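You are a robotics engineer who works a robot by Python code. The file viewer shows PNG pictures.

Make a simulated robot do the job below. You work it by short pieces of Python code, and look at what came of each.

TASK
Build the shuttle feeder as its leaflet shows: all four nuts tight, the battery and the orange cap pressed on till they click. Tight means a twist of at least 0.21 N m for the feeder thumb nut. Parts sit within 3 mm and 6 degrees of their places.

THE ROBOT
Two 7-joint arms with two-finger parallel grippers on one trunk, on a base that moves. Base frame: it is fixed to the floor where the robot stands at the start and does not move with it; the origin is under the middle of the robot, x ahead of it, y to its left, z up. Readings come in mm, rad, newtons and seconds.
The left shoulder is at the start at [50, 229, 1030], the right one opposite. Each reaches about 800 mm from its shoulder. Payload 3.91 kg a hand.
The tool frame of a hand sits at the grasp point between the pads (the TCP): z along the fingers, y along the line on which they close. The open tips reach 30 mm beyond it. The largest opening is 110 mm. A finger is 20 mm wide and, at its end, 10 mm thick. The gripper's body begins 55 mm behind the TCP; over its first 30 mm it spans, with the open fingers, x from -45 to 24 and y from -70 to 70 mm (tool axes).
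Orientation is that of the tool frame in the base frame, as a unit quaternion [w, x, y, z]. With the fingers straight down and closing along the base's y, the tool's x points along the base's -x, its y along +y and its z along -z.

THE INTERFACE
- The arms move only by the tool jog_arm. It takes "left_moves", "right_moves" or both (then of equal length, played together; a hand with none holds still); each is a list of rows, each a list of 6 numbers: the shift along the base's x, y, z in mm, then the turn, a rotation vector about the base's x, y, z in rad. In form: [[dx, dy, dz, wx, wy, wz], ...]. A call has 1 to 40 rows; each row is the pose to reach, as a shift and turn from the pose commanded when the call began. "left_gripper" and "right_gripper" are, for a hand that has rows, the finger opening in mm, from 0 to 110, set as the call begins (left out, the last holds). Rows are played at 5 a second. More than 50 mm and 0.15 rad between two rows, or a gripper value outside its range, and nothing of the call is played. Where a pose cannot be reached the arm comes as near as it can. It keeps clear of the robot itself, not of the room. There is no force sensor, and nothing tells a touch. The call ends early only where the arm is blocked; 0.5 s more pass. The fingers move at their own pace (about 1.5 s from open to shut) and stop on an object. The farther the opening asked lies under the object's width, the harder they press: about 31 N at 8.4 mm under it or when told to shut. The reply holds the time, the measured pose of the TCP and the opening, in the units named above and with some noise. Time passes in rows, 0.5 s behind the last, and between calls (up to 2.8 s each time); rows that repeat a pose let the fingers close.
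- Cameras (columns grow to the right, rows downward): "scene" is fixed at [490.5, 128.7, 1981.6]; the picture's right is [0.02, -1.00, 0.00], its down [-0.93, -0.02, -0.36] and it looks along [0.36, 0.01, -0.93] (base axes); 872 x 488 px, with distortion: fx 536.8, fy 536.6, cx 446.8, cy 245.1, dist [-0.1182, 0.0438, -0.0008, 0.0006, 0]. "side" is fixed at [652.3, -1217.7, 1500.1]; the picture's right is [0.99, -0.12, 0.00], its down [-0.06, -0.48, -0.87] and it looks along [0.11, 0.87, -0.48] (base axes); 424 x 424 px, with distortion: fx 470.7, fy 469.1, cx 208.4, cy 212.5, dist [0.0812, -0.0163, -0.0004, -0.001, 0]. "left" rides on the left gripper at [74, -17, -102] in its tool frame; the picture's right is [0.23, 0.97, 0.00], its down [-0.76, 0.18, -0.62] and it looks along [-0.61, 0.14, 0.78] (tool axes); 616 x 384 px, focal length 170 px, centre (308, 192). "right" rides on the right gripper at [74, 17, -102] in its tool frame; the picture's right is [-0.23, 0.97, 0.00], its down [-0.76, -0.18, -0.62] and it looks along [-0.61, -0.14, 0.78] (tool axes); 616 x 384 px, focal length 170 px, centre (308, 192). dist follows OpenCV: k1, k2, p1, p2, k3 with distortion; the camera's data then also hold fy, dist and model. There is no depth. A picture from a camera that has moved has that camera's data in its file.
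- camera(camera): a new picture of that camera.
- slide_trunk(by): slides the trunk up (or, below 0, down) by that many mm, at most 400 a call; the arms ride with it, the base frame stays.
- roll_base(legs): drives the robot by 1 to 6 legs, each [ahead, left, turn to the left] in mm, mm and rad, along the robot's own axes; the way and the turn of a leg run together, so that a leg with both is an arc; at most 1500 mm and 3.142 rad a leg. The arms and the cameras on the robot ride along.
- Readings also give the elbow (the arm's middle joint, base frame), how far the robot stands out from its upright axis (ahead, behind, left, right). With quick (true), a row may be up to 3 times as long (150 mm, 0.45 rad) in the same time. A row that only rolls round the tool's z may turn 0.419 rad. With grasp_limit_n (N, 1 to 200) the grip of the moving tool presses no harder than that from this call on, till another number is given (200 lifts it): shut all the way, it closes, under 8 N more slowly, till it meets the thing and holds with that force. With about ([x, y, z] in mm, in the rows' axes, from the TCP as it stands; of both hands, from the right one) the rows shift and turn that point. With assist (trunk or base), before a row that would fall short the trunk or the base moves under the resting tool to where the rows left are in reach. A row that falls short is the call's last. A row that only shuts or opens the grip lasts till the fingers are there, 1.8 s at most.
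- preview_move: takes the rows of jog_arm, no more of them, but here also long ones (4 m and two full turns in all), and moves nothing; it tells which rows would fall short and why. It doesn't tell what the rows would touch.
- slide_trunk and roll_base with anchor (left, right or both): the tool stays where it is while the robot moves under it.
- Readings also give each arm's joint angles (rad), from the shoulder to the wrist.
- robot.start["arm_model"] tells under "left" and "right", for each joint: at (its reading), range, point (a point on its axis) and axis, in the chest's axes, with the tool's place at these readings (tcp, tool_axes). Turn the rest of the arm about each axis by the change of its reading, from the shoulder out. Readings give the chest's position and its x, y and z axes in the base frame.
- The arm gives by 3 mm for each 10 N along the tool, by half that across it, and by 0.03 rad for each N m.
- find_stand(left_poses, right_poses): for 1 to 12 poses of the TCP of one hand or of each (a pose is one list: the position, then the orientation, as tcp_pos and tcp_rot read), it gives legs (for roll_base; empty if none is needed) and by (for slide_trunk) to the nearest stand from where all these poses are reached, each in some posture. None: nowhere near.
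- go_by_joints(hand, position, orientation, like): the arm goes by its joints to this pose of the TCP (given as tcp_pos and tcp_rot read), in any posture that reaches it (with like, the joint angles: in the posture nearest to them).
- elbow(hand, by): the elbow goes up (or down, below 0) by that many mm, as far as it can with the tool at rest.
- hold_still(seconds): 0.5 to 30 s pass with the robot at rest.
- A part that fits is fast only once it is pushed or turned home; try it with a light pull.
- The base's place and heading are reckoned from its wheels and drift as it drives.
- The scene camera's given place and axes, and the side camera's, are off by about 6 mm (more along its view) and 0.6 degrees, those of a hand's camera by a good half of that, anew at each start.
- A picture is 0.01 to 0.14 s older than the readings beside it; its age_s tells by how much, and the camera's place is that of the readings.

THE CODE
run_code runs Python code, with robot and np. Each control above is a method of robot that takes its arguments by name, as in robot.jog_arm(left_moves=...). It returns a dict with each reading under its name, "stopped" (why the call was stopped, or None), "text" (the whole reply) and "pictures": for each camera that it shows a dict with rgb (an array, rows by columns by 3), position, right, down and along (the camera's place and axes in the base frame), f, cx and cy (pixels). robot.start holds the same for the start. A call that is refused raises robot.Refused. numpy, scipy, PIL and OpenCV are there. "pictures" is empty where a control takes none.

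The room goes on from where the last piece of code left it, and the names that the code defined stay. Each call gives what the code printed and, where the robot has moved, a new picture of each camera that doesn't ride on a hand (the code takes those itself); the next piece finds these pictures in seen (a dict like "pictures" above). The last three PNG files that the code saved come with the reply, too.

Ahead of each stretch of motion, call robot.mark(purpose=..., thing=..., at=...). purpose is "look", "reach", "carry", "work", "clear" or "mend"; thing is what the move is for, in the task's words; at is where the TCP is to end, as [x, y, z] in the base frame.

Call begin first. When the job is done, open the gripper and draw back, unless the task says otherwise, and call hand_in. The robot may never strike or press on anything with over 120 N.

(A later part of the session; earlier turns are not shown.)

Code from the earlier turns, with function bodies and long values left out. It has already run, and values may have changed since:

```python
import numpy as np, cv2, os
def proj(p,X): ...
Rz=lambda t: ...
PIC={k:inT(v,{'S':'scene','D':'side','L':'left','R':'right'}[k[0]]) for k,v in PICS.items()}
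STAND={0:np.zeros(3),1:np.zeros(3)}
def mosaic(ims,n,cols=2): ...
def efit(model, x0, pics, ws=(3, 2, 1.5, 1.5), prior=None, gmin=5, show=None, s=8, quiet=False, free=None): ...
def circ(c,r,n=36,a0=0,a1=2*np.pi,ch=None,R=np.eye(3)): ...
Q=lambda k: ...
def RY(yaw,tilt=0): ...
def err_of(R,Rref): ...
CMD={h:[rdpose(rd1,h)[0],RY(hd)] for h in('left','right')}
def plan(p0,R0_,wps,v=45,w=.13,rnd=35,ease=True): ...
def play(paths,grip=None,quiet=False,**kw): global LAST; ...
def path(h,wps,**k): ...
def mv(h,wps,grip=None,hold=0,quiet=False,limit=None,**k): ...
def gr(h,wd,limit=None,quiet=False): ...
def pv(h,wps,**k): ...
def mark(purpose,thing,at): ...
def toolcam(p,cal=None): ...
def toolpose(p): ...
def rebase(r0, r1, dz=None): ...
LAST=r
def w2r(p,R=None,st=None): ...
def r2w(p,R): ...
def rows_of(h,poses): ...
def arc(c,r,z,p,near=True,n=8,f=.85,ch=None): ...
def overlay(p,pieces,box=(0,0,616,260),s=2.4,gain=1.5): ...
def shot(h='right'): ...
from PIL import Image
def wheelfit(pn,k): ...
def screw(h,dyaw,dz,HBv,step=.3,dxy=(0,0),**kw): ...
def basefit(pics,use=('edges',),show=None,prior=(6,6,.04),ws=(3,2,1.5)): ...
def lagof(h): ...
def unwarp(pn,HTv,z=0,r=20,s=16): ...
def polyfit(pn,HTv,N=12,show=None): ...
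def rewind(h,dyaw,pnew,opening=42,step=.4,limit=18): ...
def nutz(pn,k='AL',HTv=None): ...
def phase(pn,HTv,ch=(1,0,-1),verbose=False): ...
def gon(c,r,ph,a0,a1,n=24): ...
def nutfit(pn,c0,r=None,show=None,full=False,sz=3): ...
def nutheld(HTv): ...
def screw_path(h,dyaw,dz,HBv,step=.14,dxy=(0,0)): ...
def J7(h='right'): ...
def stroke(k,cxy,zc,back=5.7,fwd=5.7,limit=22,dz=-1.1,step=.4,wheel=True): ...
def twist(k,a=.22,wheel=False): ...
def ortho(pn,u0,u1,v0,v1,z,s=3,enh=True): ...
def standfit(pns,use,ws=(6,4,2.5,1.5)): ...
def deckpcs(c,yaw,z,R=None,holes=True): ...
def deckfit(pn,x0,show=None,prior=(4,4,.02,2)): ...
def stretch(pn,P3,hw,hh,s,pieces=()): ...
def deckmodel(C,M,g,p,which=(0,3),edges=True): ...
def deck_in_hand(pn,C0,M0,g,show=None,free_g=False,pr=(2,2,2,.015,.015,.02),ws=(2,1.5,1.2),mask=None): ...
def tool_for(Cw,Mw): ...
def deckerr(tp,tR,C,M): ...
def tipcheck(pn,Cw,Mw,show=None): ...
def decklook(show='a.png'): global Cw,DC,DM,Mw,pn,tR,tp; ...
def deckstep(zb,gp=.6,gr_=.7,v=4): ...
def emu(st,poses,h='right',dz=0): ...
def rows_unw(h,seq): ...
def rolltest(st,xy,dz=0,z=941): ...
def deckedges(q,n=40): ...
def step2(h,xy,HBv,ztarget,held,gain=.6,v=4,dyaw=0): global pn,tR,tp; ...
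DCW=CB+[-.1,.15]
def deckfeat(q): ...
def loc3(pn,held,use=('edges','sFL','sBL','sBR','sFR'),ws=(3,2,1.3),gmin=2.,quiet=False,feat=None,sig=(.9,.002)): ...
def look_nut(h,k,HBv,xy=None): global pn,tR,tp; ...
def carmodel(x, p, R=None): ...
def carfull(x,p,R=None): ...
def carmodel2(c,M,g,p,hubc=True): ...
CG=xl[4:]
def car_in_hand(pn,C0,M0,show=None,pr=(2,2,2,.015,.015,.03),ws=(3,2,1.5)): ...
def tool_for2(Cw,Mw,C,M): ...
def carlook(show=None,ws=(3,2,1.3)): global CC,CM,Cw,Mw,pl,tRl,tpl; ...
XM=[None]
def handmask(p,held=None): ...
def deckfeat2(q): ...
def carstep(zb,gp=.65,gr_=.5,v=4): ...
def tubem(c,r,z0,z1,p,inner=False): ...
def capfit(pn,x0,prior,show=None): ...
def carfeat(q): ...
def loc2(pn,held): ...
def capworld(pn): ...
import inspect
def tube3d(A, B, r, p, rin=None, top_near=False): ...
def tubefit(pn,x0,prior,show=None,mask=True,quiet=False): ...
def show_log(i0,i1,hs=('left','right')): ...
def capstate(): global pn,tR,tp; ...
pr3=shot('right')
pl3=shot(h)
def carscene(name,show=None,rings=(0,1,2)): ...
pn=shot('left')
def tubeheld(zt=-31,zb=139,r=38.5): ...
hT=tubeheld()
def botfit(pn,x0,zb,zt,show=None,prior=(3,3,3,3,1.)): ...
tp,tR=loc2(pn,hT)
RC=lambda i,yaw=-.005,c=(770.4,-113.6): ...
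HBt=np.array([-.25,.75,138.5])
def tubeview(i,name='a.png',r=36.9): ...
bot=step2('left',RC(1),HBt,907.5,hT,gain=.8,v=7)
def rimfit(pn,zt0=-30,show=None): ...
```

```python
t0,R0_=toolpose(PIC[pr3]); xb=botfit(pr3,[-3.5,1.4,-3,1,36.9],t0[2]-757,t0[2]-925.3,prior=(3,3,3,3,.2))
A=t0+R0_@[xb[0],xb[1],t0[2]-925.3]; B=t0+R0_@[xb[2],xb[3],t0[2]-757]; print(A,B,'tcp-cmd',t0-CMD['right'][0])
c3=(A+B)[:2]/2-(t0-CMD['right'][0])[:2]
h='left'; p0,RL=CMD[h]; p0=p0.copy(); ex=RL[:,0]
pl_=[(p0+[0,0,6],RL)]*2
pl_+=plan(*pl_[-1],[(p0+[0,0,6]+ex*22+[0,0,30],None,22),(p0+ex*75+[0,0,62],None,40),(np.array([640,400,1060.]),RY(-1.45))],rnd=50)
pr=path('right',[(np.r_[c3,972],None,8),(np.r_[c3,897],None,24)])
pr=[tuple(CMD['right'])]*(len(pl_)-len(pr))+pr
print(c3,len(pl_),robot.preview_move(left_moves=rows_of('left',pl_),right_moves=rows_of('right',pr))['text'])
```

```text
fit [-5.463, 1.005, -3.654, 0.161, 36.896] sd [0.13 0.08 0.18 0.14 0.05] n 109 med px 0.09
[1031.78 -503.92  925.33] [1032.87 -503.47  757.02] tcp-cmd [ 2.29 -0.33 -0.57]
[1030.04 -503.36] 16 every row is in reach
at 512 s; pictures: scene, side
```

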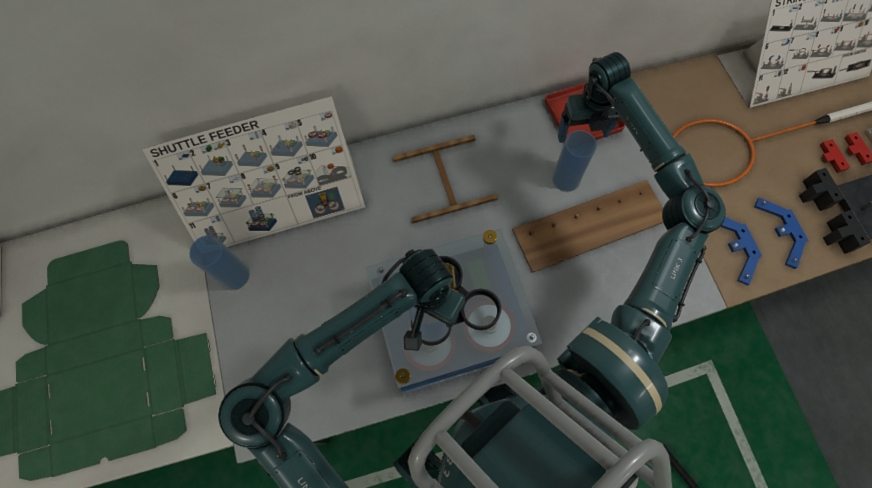

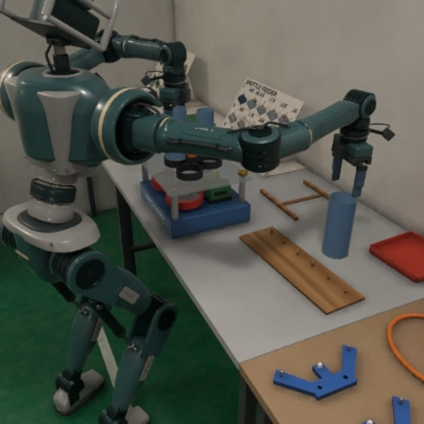

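```python
mark('clear','tube',[640,400,1060])
play({'left':pl_[:2]},{'left':90},grasp_limit_n=200)
assert LAST['left_width']>82
mark('reach','tube',np.r_[c3,897])
play({'left':pl_[2:],'right':pr[2:]})
pr4=shot('right'); t0,R0_=toolpose(PIC[pr4]); print(t0,'vertical in tool',R0_.T@[0,0,-170.])
xb=botfit(pr4,[0,0,0,0,36.9],t0[2]-757,t0[2]-925.3,'a.png'); rimfit(pr4,t0[2]-925.3)
xs=carscene('sH','b.png',rings=(0,2))
```

```text
L pos [ 738.58  -62.84 1051.7 ] d [2.9  0.86 0.48] yaw -0.802 rerr [ 0.   0.  -1.9] w 89.8 J [1.869, 0.033, -1.503, 1.695, 1.878, -1.607, 0.454] elb [ 628.  217. 1226.]
t 513.1 chest [ 401.26 -127.42 1130.4 ] stopped None
L pos [ 645.15  400.1  1058.4 ] d [ 5.15  0.1  -1.6 ] yaw -1.452 rerr [-0.3 -2.8 -1.7] w 89.8 J [1.716, 1.192, -1.389, 1.709, 1.672, -1.873, -1.337] elb [ 356.  413. 1155.]
R pos [1032.25 -503.65  895.6 ] d [ 2.21 -0.28 -1.4 ] yaw 2.987 rerr [-1.9  0.5  3.6] w 92.1 J [1.314, 1.367, -1.407, 1.187, -1.587, 1.475, 0.396] elb [ 738. -555. 1114.]
t 516.2 chest [ 401.17 -128.02 1133.8 ] stopped None
[1034.29 -504.15  895.37] vertical in tool [  0.25  -0.38 170.  ]
fit [-0.615, 1.435, 0.526, 0.758, 36.567] sd [0.6  0.15 0.3  0.14 0.23] n 73 med px 0.1
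fit [-0.591, 1.484, -30.792] sd [0.2  0.06 0.37] n 49 med px 0.16
fit [769.832, -113.188, -0.0] sd [0.13 0.11 0.  ] n 117 med px 0.12
at 516 s; pictures: scene, side, a.png, b.png
```

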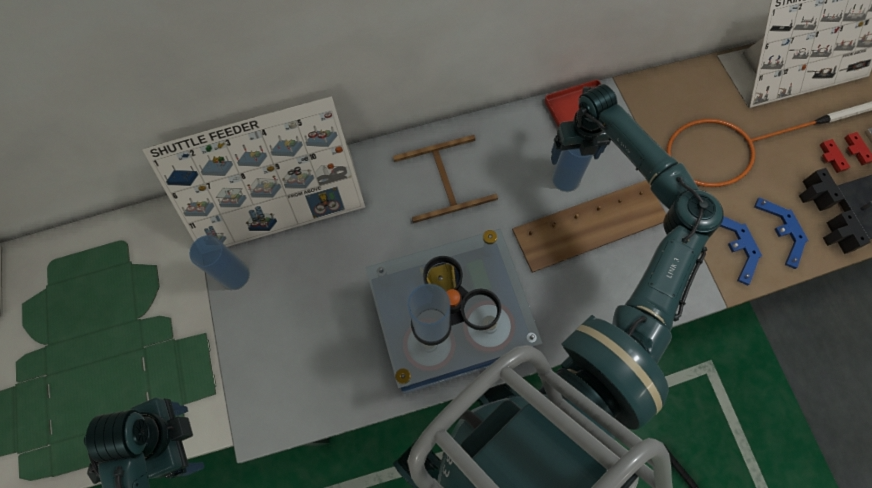

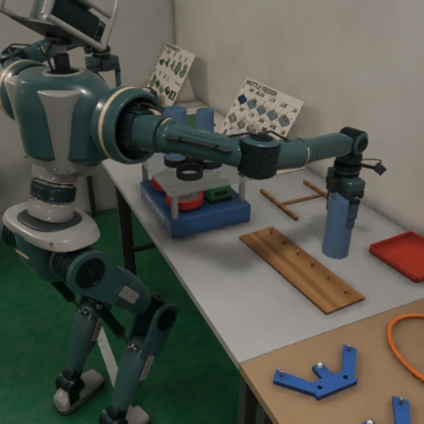

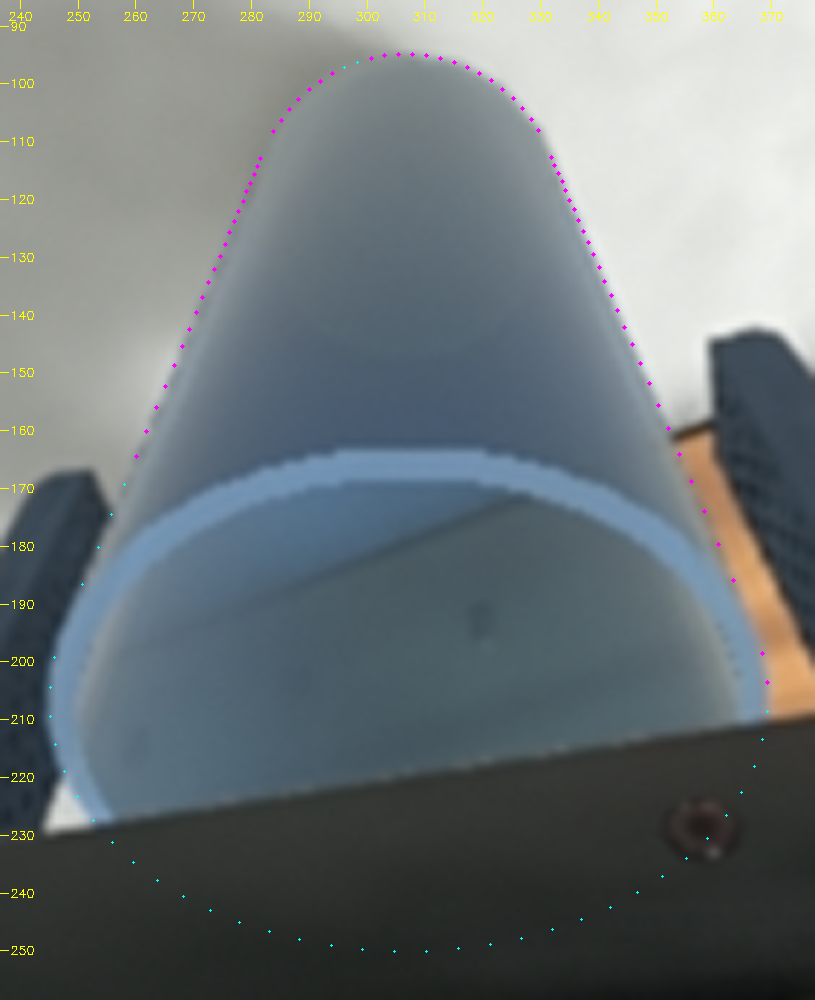

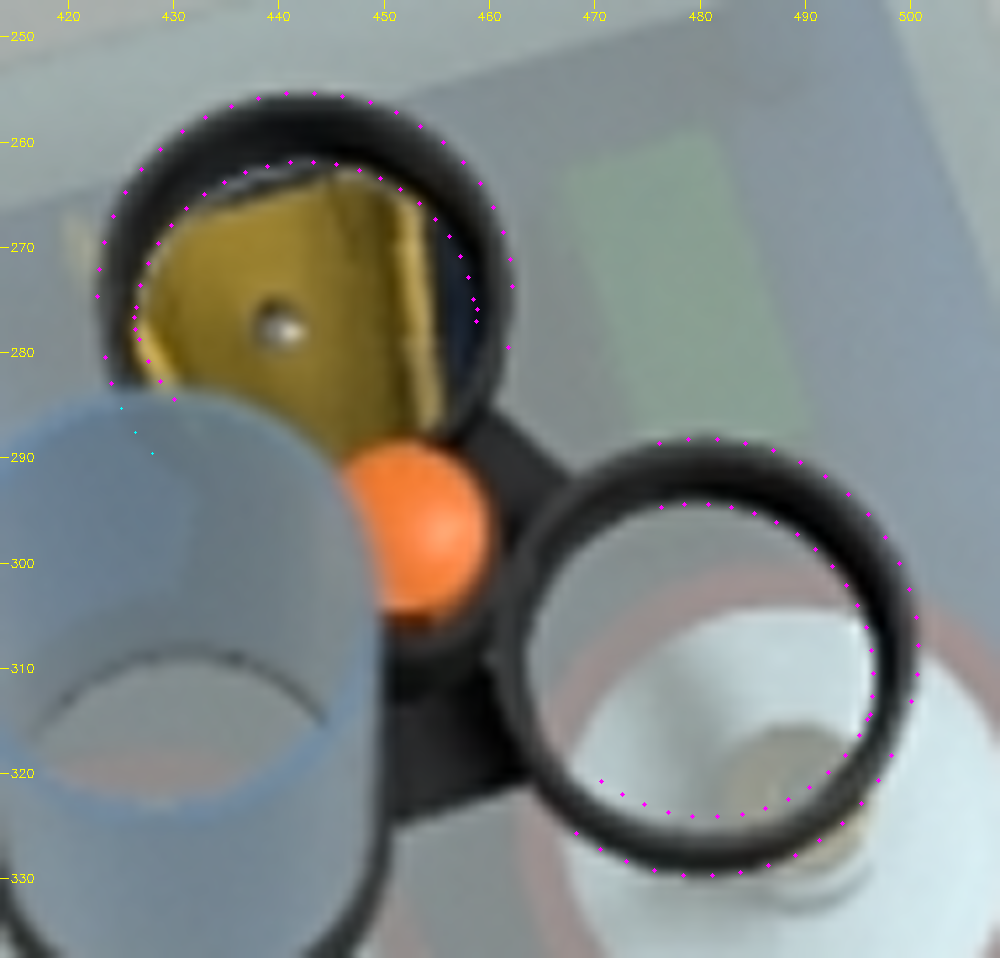

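```python
h='right'; p0,R0_=CMD[h]; p1=p0+R0_@[0,.8,0]
play({h:[(p1,R0_)]*3},{h:0},grasp_limit_n=22)
if LAST['right_width']>74: gr(h,0,22)
pr5=shot(h); t0,R5=toolpose(PIC[pr5]); print(t0,'vertical in tool',R5.T@[0,0,-170.],'tilt',err_of(R5,RY(-3.3))*1e3)
zb3=t0[2]-757
xb3=botfit(pr5,[0,0.3,0,0.3,36.8],zb3,t0[2]-925.3,prior=(3,3,3,3,.15)); rimfit(pr5,t0[2]-925.3)
Rt=RY(-3.8); RFR=RC(2,0.); p0=CMD[h][0].copy(); off=np.array([-.5,1.5])
wps=[(p0+[0,0,50],None,25),(np.r_[p0[0]-45,p0[1]+45,1085],RY(-3.4)),(np.r_[RFR+[40,-55],1118],Rt),(np.r_[RFR+off,1116],None,30),(np.r_[RFR+off,1093],None,15)]
pv(h,wps,rnd=60)
```

```text
R pos [1031.5  -504.66  896.2 ] d [ 1.59 -0.51 -0.8 ] yaw 2.985 rerr [-1.9  0.5  1.6] w 71.2 J [1.314, 1.375, -1.405, 1.194, -1.585, 1.475, 0.396] elb [ 737. -556. 1114.]
t 517.8 chest [ 401.17 -128.02 1133.7 ] stopped None
[1031.14 -505.83  898.  ] vertical in tool [  0.65   0.13 170.  ] tilt [1.37 3.65 3.88]
fit [0.406, -0.285, 1.345, -0.994, 36.818] sd [0.43 0.24 0.18 0.13 0.13] n 62 med px 0.07
fit [0.443, -0.331, -29.179] sd [0.57 0.15 1.1 ] n 32 med px 0.14
every row is in reach
at 518 s; pictures: scene, side
```

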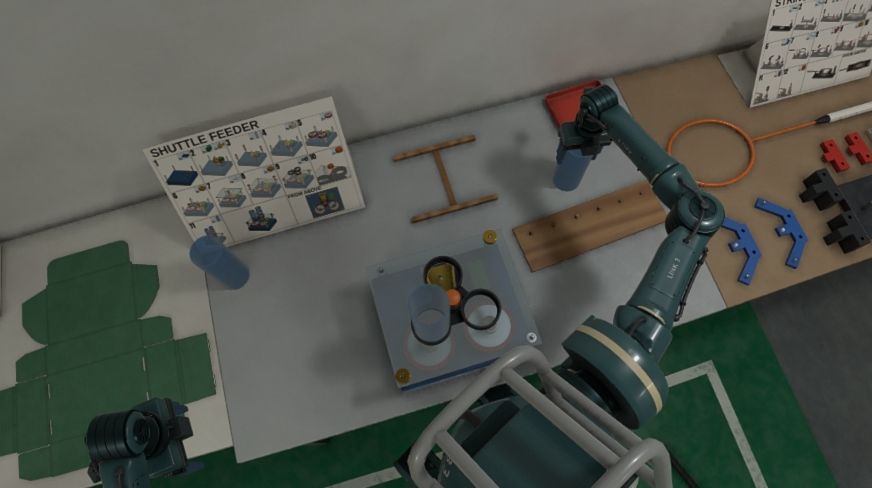

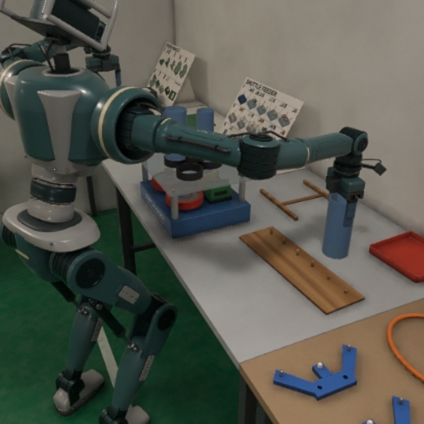

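```python
mark('carry','tube',np.r_[RFR,1052])
mv('right',wps,rnd=60,hold=1)
pn=shot('right')
for k in (pr5,pn):
    xb3=botfit(k,[0.3,-.3,1.5,-1,36.8],138.5,-29.8,prior=(3,3,3,3,.15)); rimfit(k,-30)
    if k==pr5: HBt=np.array([xb3[2],xb3[3],138.5])
CYAW=[0.]
RC=lambda i,c=(770.4,-113.6):np.array(c)+60*np.array([np.cos(2*np.pi*i/3+CYAW[0]),np.sin(2*np.pi*i/3+CYAW[0])])
def carfeat(q):
    o=deckfeat(q)[:4]+deckfeat(q)[6:]
    return o+carmodel2([*(DCW+[-.3,.4]),908.3],Rz(CYAW[0]),CG,q,False)[0::2]
def tubemask(pn,idx):
    q=Q(pn); m=np.ones((384,616),np.uint8)
    for i in idx:
        P=np.array([[*(RC(i)+39*np.array([np.cos(a),np.sin(a)])),z] for a in np.linspace(0,6.28,24) for z in(915,1084)])
        P=P[(P-q['position'])@q['along']>10]
        cv2.fillConvexPoly(m,cv2.convexHull(np.clip(proj(q,P),-3000,3000).round().astype(np.int32)),0)
    XM[0]=cv2.erode(m,np.ones((5,5),np.uint8))
tubemask(pn,[1])
tp,tR=loc2(pn,hT); bot=tp+tR@HBt; print('tcp',tp,'tcp-cmd',tp-CMD['right'][0],'tilt',err_of(tR,Rt)*1e3,'bottom',bot,bot[:2]-RC(2))
tubeview(2)
Image.fromarray(overlay(Q(pn),carfeat(Q(pn)),(120,0,500,250),2.7,1.5)).save('b.png')
```

```text
R pos [ 738.79 -165.17 1090.1 ] d [-1.11 -1.11 -2.9 ] yaw 2.491 rerr [1.9 3.5 8. ] w 71.2 J [1.969, 0.918, -1.398, 2.29, -1.054, 1.763, 2.522] elb [ 807. -454. 1213.]
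t 521.7 chest [ 401.87 -128.14 1131.1 ] stopped None
fit [0.33, -0.285, 1.777, -0.918, 36.732] sd [0.48 0.24 0.2  0.13 0.15] n 61 med px 0.06
fit [0.644, -0.286, -29.57] sd [0.53 0.15 1.03] n 32 med px 0.14
fit [0.353, -0.203, 1.933, -0.382, 36.786] sd [0.46 0.26 0.18 0.13 0.13] n 61 med px 0.07
fit [0.413, -0.375, -29.101] sd [0.53 0.15 1.02] n 32 med px 0.12
loc R216 own-mu [ 1.67 -1.99  1.3   0.82  2.6   3.09] sd [0.57 0.33 0.22] n 277 med 0.14
tcp [ 741.07 -168.15 1091.61] tcp-cmd [ 1.17 -4.08 -1.39] tilt [ 1.93  6.66 10.02] bottom [ 742.12 -168.22  953.1 ] [ 1.72 -2.66]
at 522 s; pictures: scene, side, a.png, b.png
```

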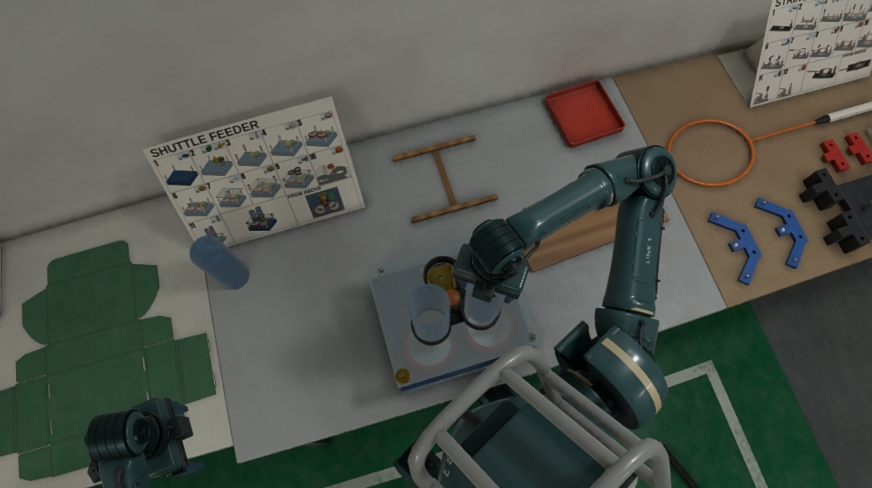

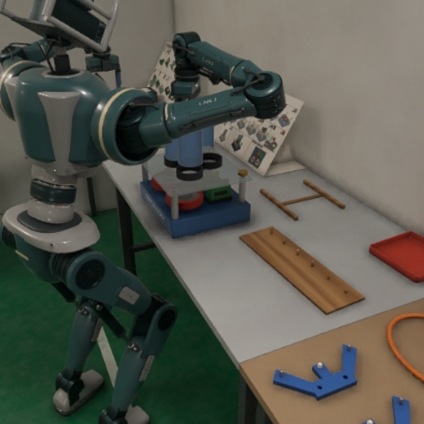

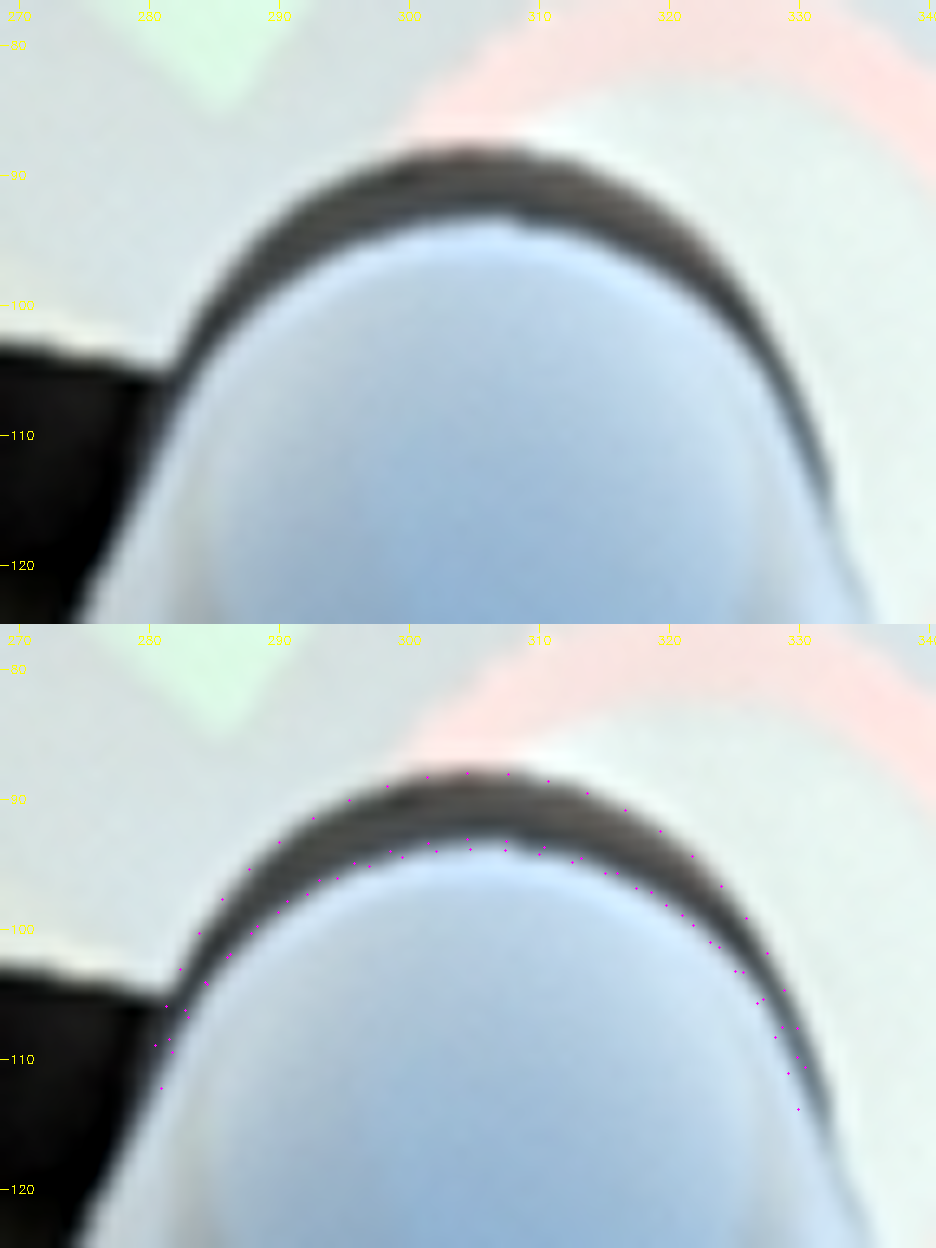

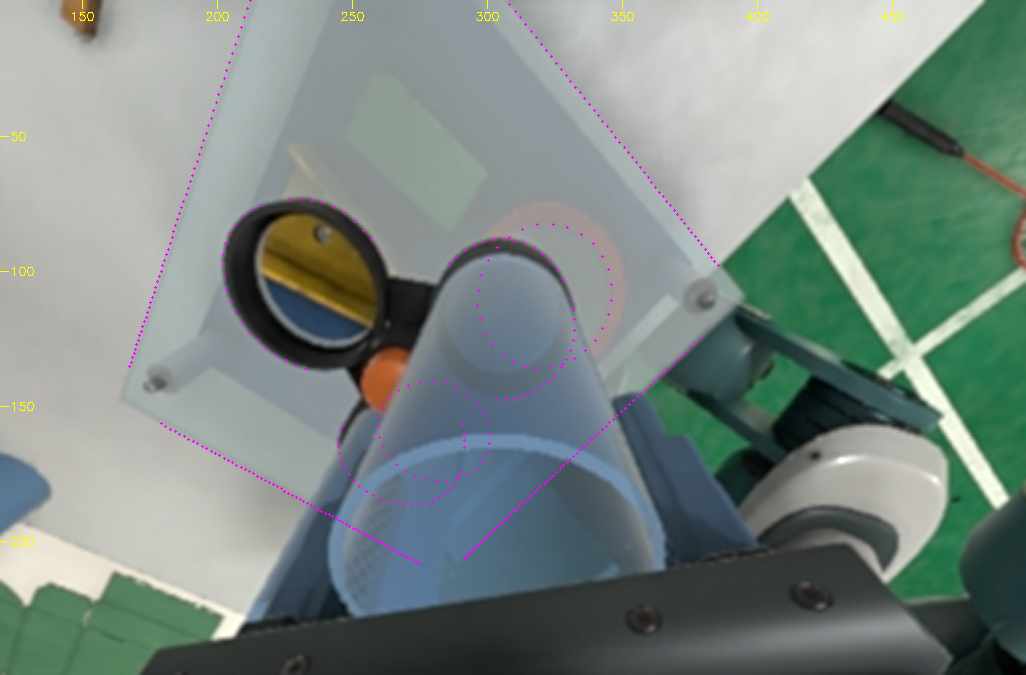

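```python
HBt=np.array([1.8,-.7,138.5])
def feed(h,i,zs,gains,tol=.9):
    for z,g in zip(zs,gains):
        bot=step2(h,RC(i),HBt,z,hT,gain=g,v=4.5 if z>935 else 3)
        if z<935 and z>930 and np.linalg.norm(bot[:2]-RC(i))>tol: break
    tubeview(i); return bot
bot=feed('right',2,[938.5,932.5,926.5],[.8,.7,.6])
```

```text
R pos [ 737.82 -162.97 1076.5 ] d [-0.79 -1.19 -1.9 ] yaw 2.479 rerr [-0.8  2.7 -4.2] w 71.2 J [1.943, 0.908, -1.417, 2.307, -1.093, 1.735, 2.543] elb [ 811. -448. 1209.]
t 523.2 chest [ 401.87 -128.14 1131.1 ] stopped None
loc R217 own-mu [ 2.34 -0.07  0.98  1.3   2.6   5.28] sd [0.56 0.31 0.21] n 273 med 0.16
bottom [ 741.71 -163.36  939.38] [1.31 2.2 ] tcp-cmd [ 1.92 -1.37 -0.51]
R pos [ 739.54 -163.84 1071.4 ] d [ 1.84 -0.52 -0.12] yaw 2.479 rerr [ 0.1  4.5 -4.2] w 71.2 J [1.93, 0.918, -1.424, 2.32, -1.108, 1.726, 2.541] elb [ 810. -452. 1204.]
t 524.3 chest [ 401.84 -128.24 1131.1 ] stopped None
loc R218 own-mu [ 1.41 -1.61  0.19  1.72  1.51  4.53] sd [0.53 0.33 0.21] n 269 med 0.16
bottom [ 741.39 -165.35  933.21] [0.99 0.22] tcp-cmd [ 2.52 -1.86  0.2 ]
at 524 s; pictures: scene, side, a.png
```

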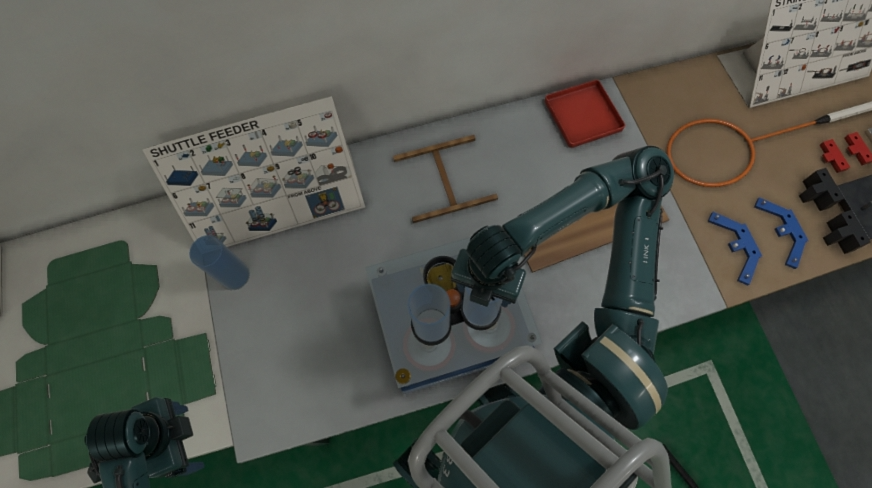

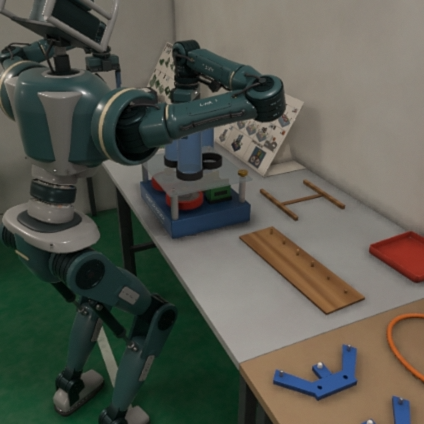

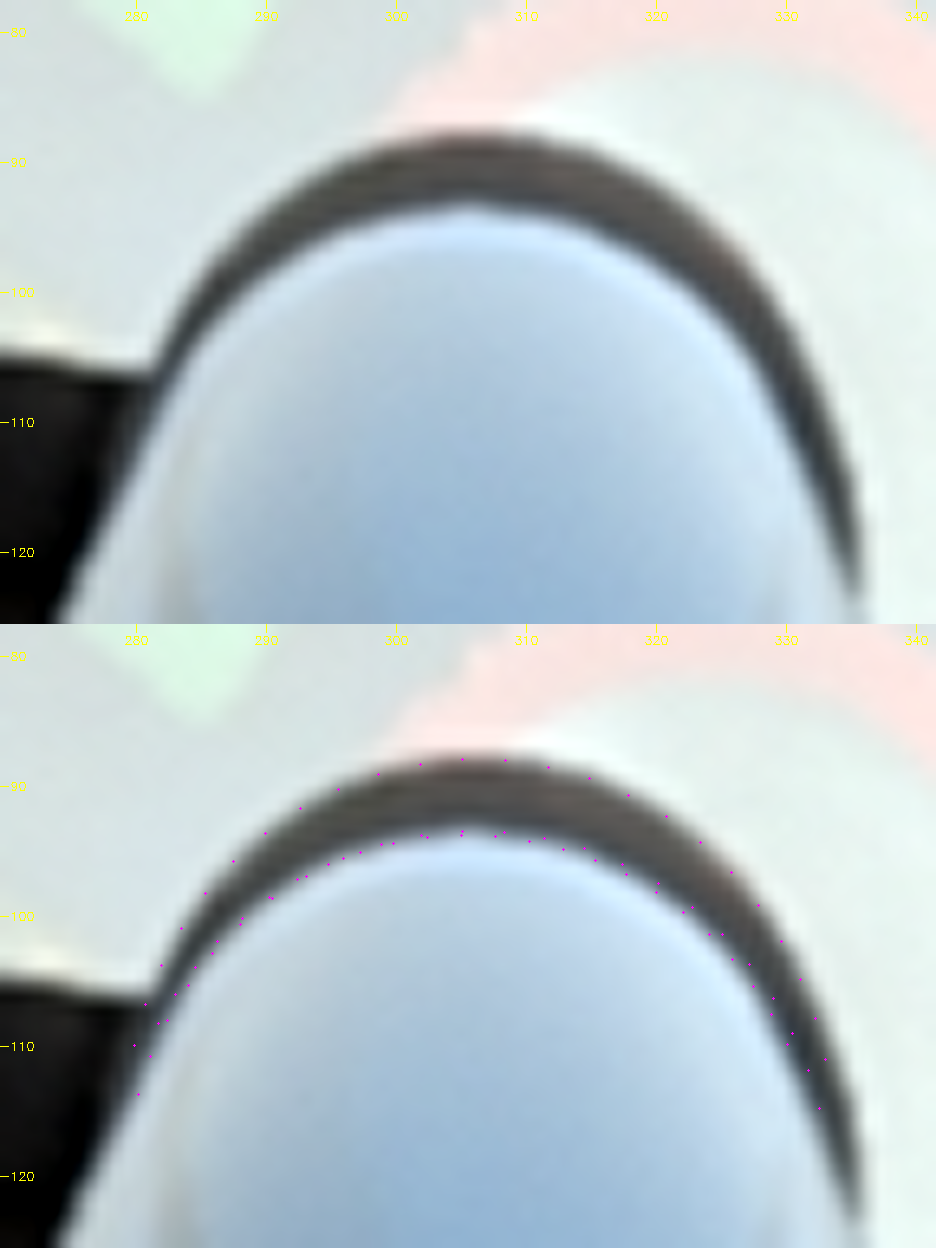

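```python
h='right'; p0,R0_=CMD[h]; e=(RC(2)-bot[:2])*.9
mv(h,[(p0+np.r_[e,-1.5],None,1.5),(p0+np.r_[e,-7],None,3)],rnd=.5)
pn=shot(h); tp,tR=loc2(pn,hT); bot=tp+tR@HBt; print('bottom',bot,bot[:2]-RC(2),'tcp-cmd',tp-CMD[h][0])
if bot[2]<927.8:
    bot=step2(h,RC(2),HBt,909.5,hT,gain=.6,v=7); print('tilt',err_of(tR,Rt)*1e3)
rimfit(pn,-30); tubeview(2)
```

```text
R pos [ 736.   -163.74 1069.6 ] d [-0.81 -0.23  5.08] yaw 2.477 rerr [  4.2 -13.5  -6.2] w 71.2 J [1.932, 0.916, -1.422, 2.337, -1.121, 1.723, 2.557] elb [ 810. -452. 1204.]
t 525.4 chest [ 400.48 -128.85 1129.9 ] stopped None
loc R219 own-mu [ 1.55 -1.08  0.65  1.98  0.39  5.14] sd [0.44 0.33 0.21] n 273 med 0.16
bottom [ 741.31 -165.03  932.23] [0.91 0.53] tcp-cmd [ 0.82 -1.82  6.17]
fit [0.807, -0.393, -29.728] sd [0.94 0.17 1.65] n 21 med px 0.11
at 525 s; pictures: scene, side, a.png
```

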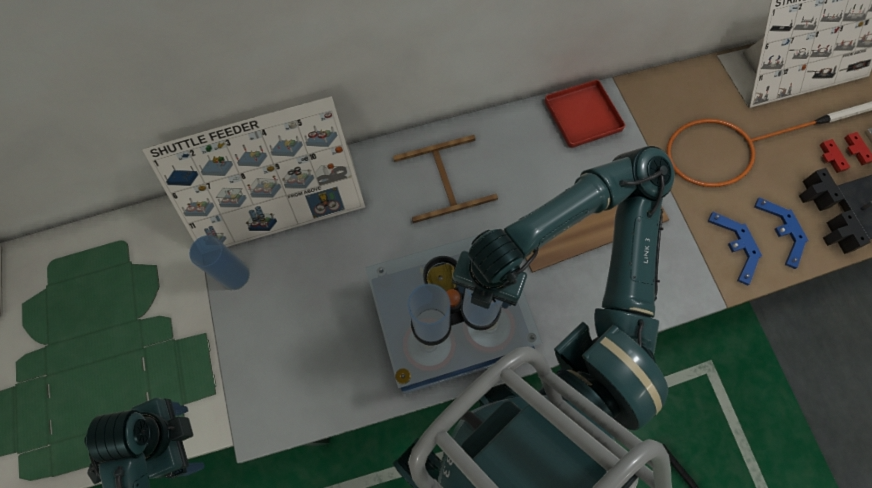

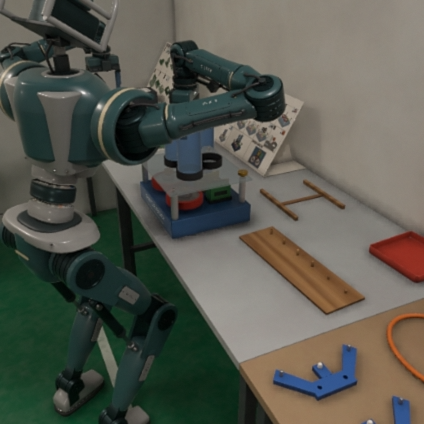

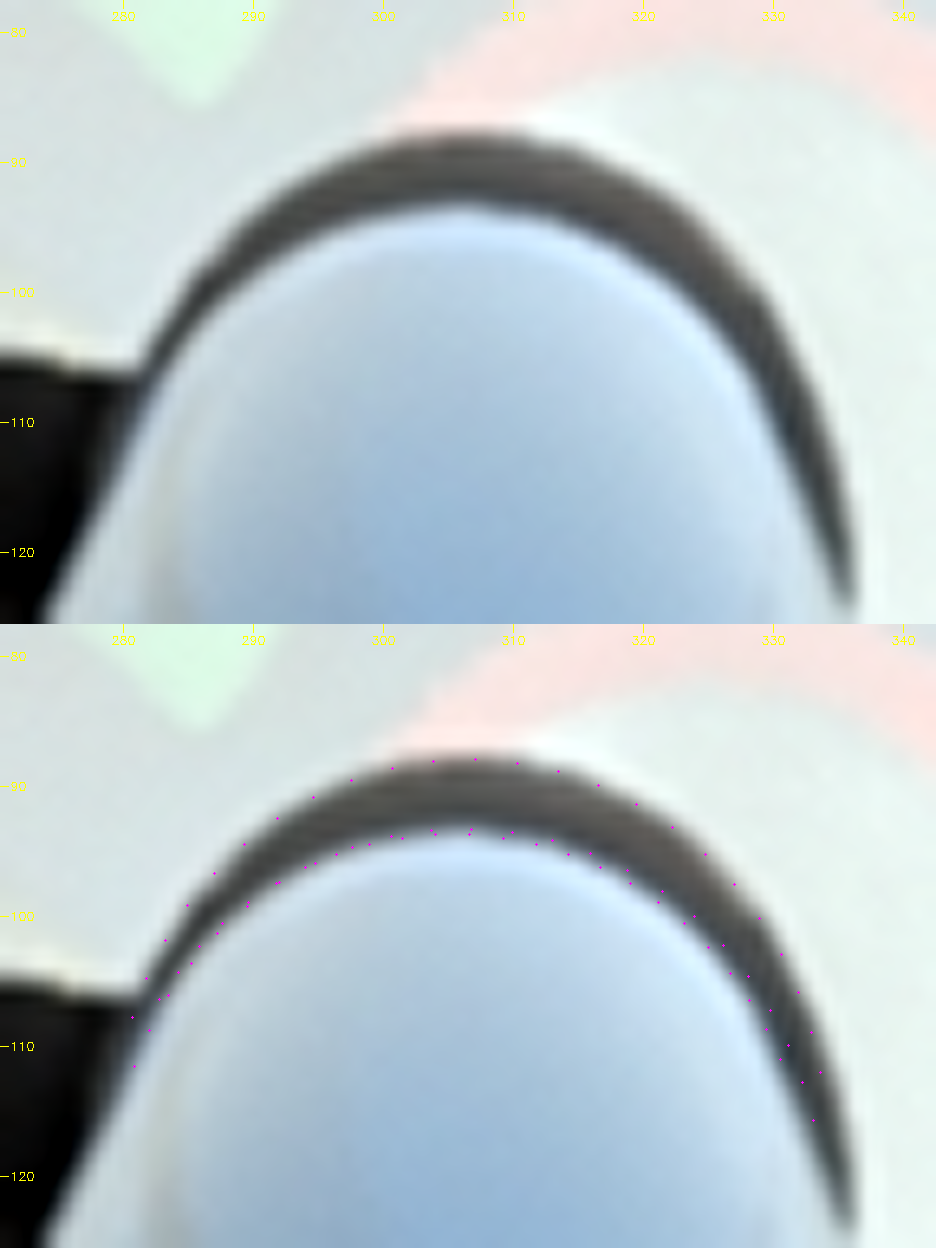

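```python
h='right'; p0,R0_=CMD[h]
mv(h,[(p0+[-.3,-.2,7.],None,4)])
pn=shot(h); tp,tR=loc2(pn,hT); bot=tp+tR@HBt; print('bottom',bot,bot[:2]-RC(2),'tcp-cmd',tp-CMD[h][0],'tilt',err_of(tR,Rt)*1e3)
xb3=botfit(pn,[0.3,-.3,1.8,-.7,36.8],138.5,-29.8,prior=(3,3,3,3,.15))
tubeview(2)
```

```text
R pos [ 736.16 -164.22 1069.5 ] d [-0.35 -0.5  -2.02] yaw 2.479 rerr [ 0.9  1.8 -4.2] w 71.2 J [1.93, 0.918, -1.421, 2.33, -1.107, 1.726, 2.55] elb [ 810. -452. 1204.]
t 526.4 chest [ 402.73 -129.05 1131.  ] stopped None
loc R220 own-mu [ 1.53 -0.99  0.98  0.9  -0.33  4.53] sd [0.43 0.3  0.19] n 269 med 0.14
bottom [ 739.58 -165.68  932.45] [-0.82 -0.12] tcp-cmd [ 1.51 -1.82 -0.56] tilt [2.93 2.09 1.67]
fit [2.879, 0.509, 3.049, -0.268, 35.892] sd [0.88 0.31 0.35 0.14 0.29] n 58 med px 0.11
at 526 s; pictures: scene, side, a.png
```

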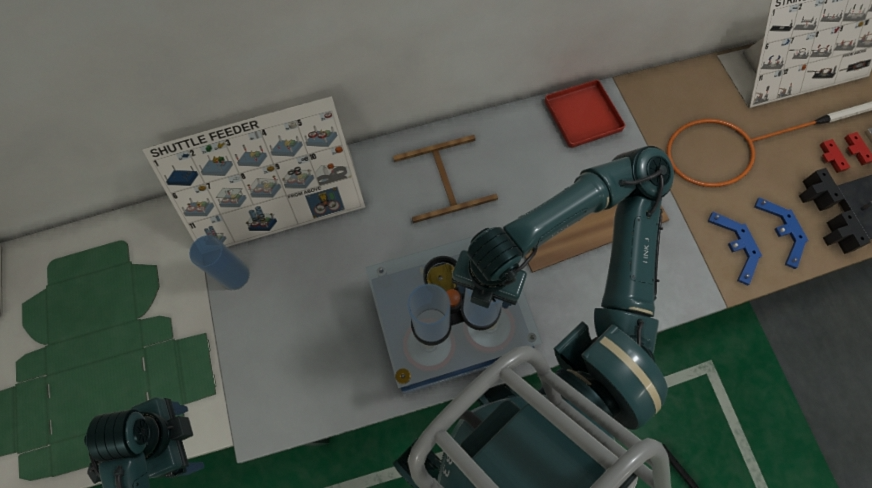

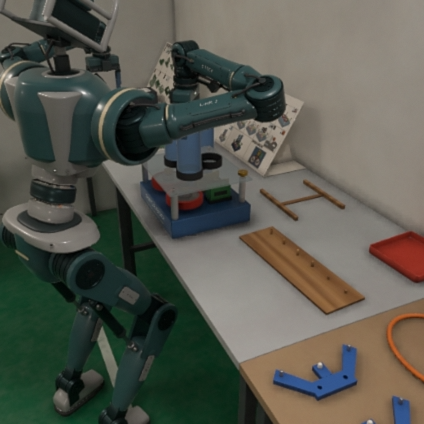

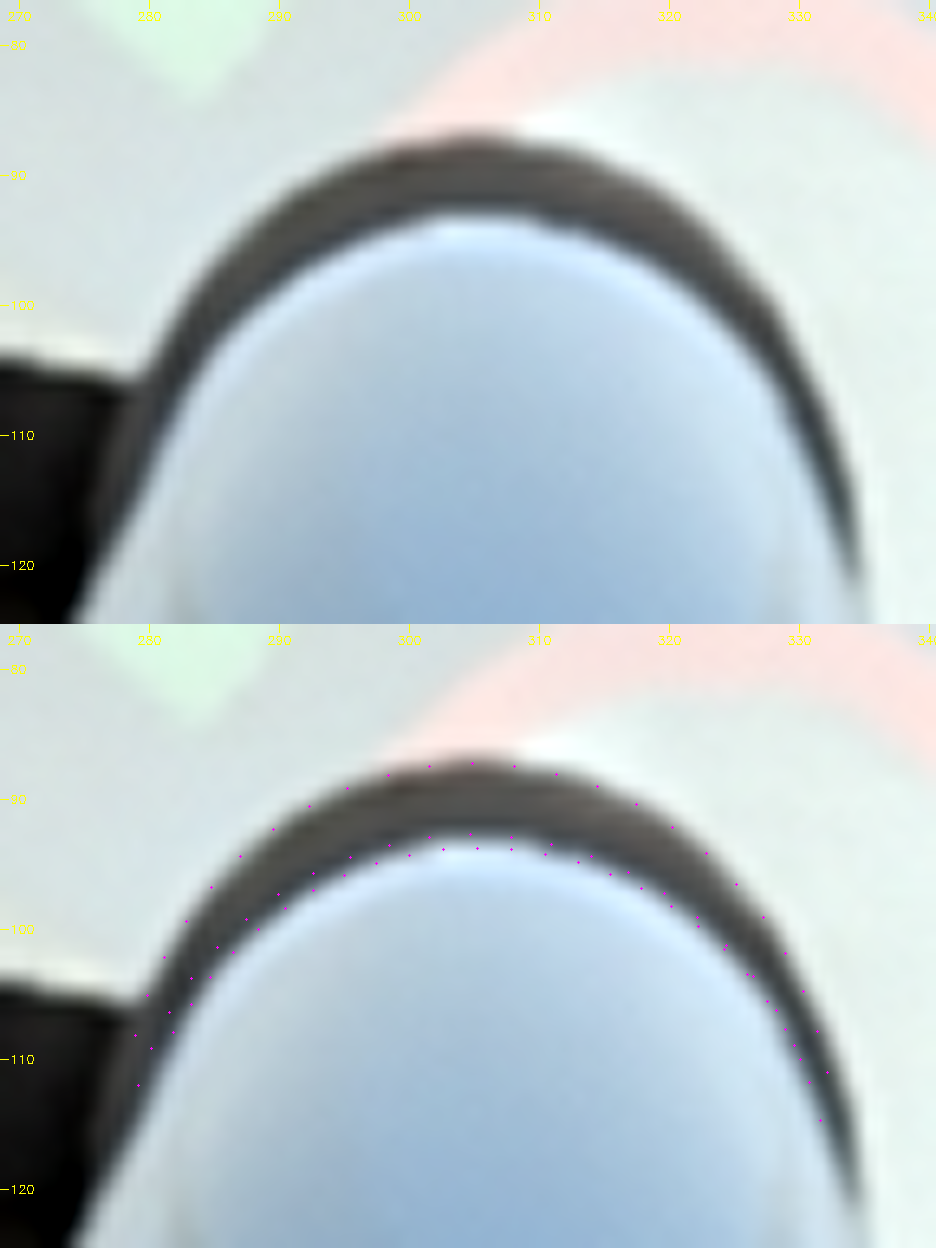

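```python
h='right'; p0,R0_=CMD[h]
mv(h,[(p0+[.25,0,-4.5],None,2)])
pn=shot(h); tp,tR=loc2(pn,hT); bot=tp+tR@HBt; print('bottom',bot,bot[:2]-RC(2),'tcp-cmd',tp-CMD[h][0],'tilt',err_of(tR,Rt)*1e3)
if bot[2]<930.:
    bot=step2(h,RC(2),HBt,910.5,hT,gain=.6,v=7); print('tilt',err_of(tR,Rt)*1e3)
rimfit(pn,-30); tubeview(2)
```

```text
R pos [ 737.15 -165.06 1065.1 ] d [ 0.39 -1.35 -1.92] yaw 2.479 rerr [ 1.9  3.5 -4.2] w 71.2 J [1.92, 0.923, -1.426, 2.335, -1.119, 1.719, 2.548] elb [ 811. -457. 1202.]
t 527.2 chest [ 402.73 -129.05 1131.2 ] stopped None
loc R221 own-mu [ 1.05 -0.99  1.71  0.82  1.19  4.67] sd [0.53 0.34 0.24] n 266 med 0.18
bottom [ 739.46 -166.42  928.54] [-0.94 -0.85] tcp-cmd [ 1.48 -2.49  0.03] tilt [2.39 4.6  1.73]
R pos [ 737.35 -163.45 1051.6 ] d [ 0.03 -0.24  2.62] yaw 2.479 rerr [-0.8  2.7 -4.2] w 71.2 J [1.887, 0.927, -1.447, 2.353, -1.166, 1.696, 2.548] elb [ 809. -453. 1194.]
t 528.4 chest [ 401.26 -127.74 1130.4 ] stopped None
loc R222 own-mu [ 1.26 -0.62  1.12  1.16  2.13  5.21] sd [0.54 0.33 0.23] n 264 med 0.18
bottom [ 740.26 -165.2   914.03] [-0.14  0.36] tcp-cmd [ 1.72 -1.74  3.57]
tilt [2.01 4.62 2.2 ]
fit [1.283, -0.328, -30.635] sd [0.93 0.17 1.62] n 21 med px 0.11
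at 528 s; pictures: scene, side, a.png
```

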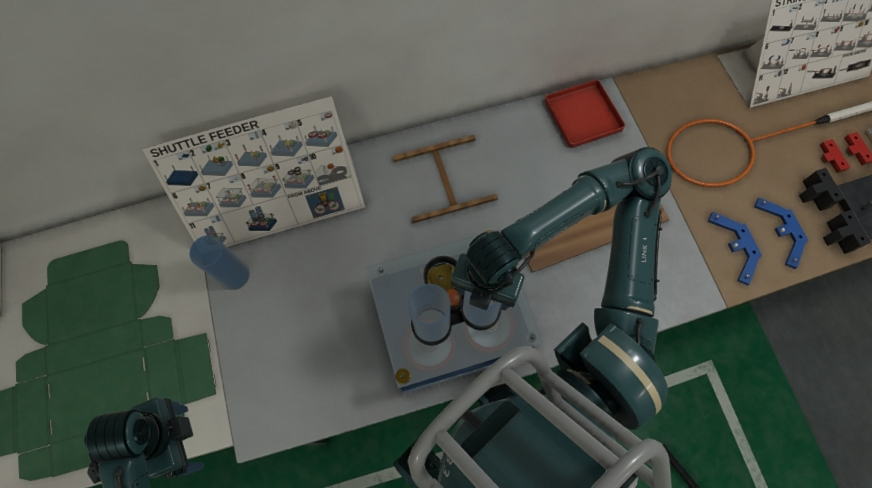

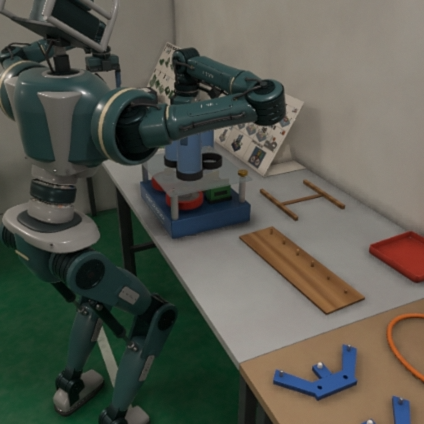

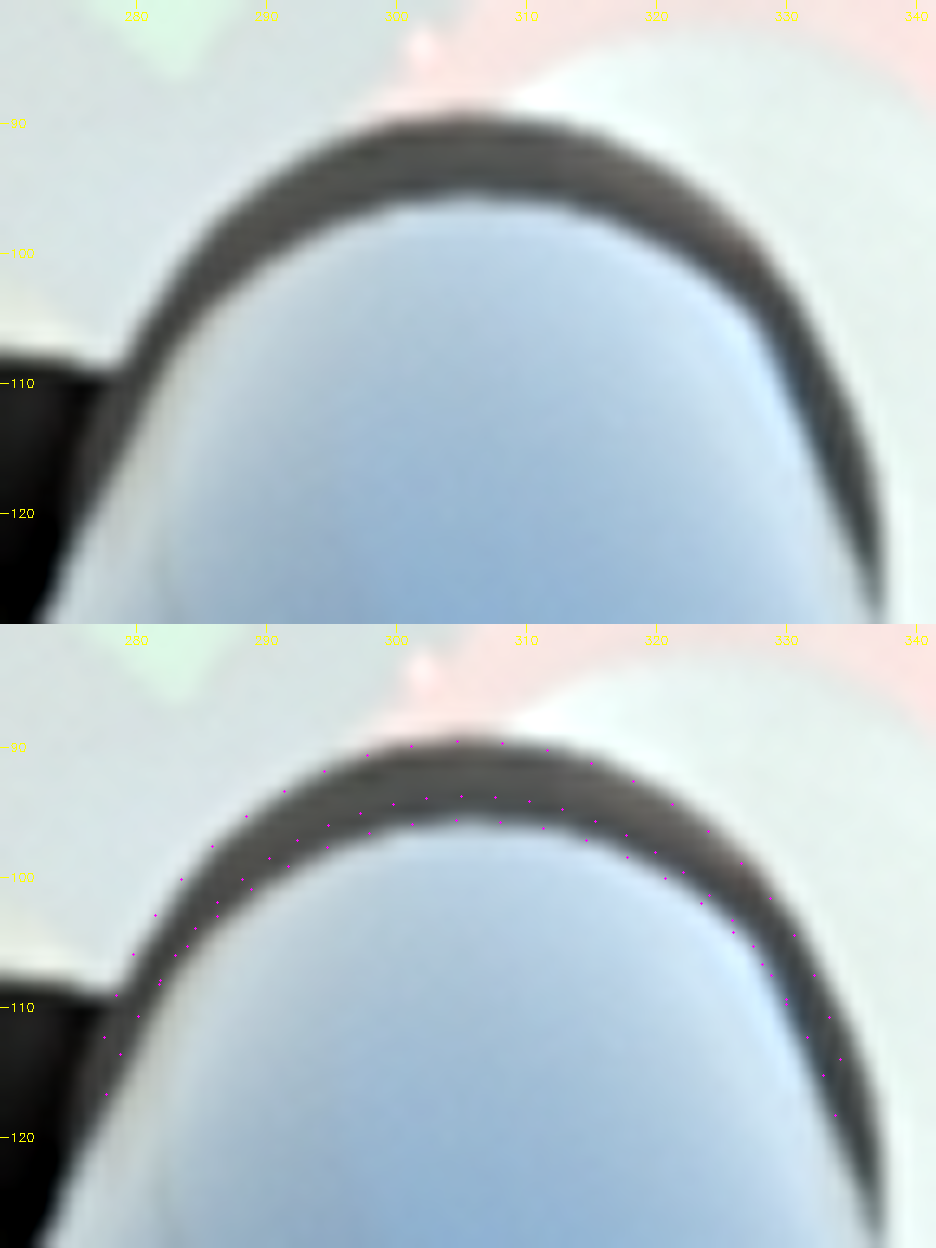

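```python
h='right'; p0,RR=CMD[h]; p0=p0.copy(); ex=RR[:,0]
pr=[(p0+[0,0,3.5],RR)]*2
pr+=plan(*pr[-1],[(p0+[0,0,3.5]+ex*22+[0,0,30],None,22),(p0+ex*75+[0,0,62],None,40),(np.array([800,-450,1115.]),RY(-3.6))],rnd=50)
print(robot.preview_move(right_moves=rows_of('right',pr))['text'])
mark('clear','tube',[800,-450,1115])
play({h:pr[:2]},{h:86},grasp_limit_n=200)
assert LAST['right_width']>80
play({h:pr[2:]})
xs=carscene('sI','b.png',rings=(0,))
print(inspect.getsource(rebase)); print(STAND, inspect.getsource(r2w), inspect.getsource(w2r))
```

```text
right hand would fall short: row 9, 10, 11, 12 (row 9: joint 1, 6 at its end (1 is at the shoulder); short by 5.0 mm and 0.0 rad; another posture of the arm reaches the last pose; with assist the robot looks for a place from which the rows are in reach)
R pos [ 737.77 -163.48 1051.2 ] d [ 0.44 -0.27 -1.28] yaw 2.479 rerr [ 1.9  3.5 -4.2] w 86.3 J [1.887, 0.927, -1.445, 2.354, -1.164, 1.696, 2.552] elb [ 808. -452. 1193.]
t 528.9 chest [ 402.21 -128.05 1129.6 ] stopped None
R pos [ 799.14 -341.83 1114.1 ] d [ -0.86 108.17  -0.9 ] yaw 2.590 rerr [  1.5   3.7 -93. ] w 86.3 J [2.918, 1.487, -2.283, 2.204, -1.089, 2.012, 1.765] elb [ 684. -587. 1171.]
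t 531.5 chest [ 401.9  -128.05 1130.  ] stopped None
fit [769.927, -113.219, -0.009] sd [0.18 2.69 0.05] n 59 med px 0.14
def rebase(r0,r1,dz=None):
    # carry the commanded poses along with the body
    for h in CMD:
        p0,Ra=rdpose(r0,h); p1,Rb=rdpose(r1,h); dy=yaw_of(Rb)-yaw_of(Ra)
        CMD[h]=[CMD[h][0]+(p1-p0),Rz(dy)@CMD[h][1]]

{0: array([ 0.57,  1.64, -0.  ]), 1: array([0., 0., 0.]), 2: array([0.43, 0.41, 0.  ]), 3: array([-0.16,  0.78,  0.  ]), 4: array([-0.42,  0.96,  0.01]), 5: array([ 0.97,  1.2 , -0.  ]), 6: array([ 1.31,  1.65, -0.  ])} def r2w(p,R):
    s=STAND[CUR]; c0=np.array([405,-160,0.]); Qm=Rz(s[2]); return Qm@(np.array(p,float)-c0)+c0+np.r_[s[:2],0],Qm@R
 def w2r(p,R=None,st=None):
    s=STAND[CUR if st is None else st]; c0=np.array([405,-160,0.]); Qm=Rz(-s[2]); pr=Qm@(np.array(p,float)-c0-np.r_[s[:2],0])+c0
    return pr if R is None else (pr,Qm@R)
at 531 s; pictures: scene, side, b.png
```

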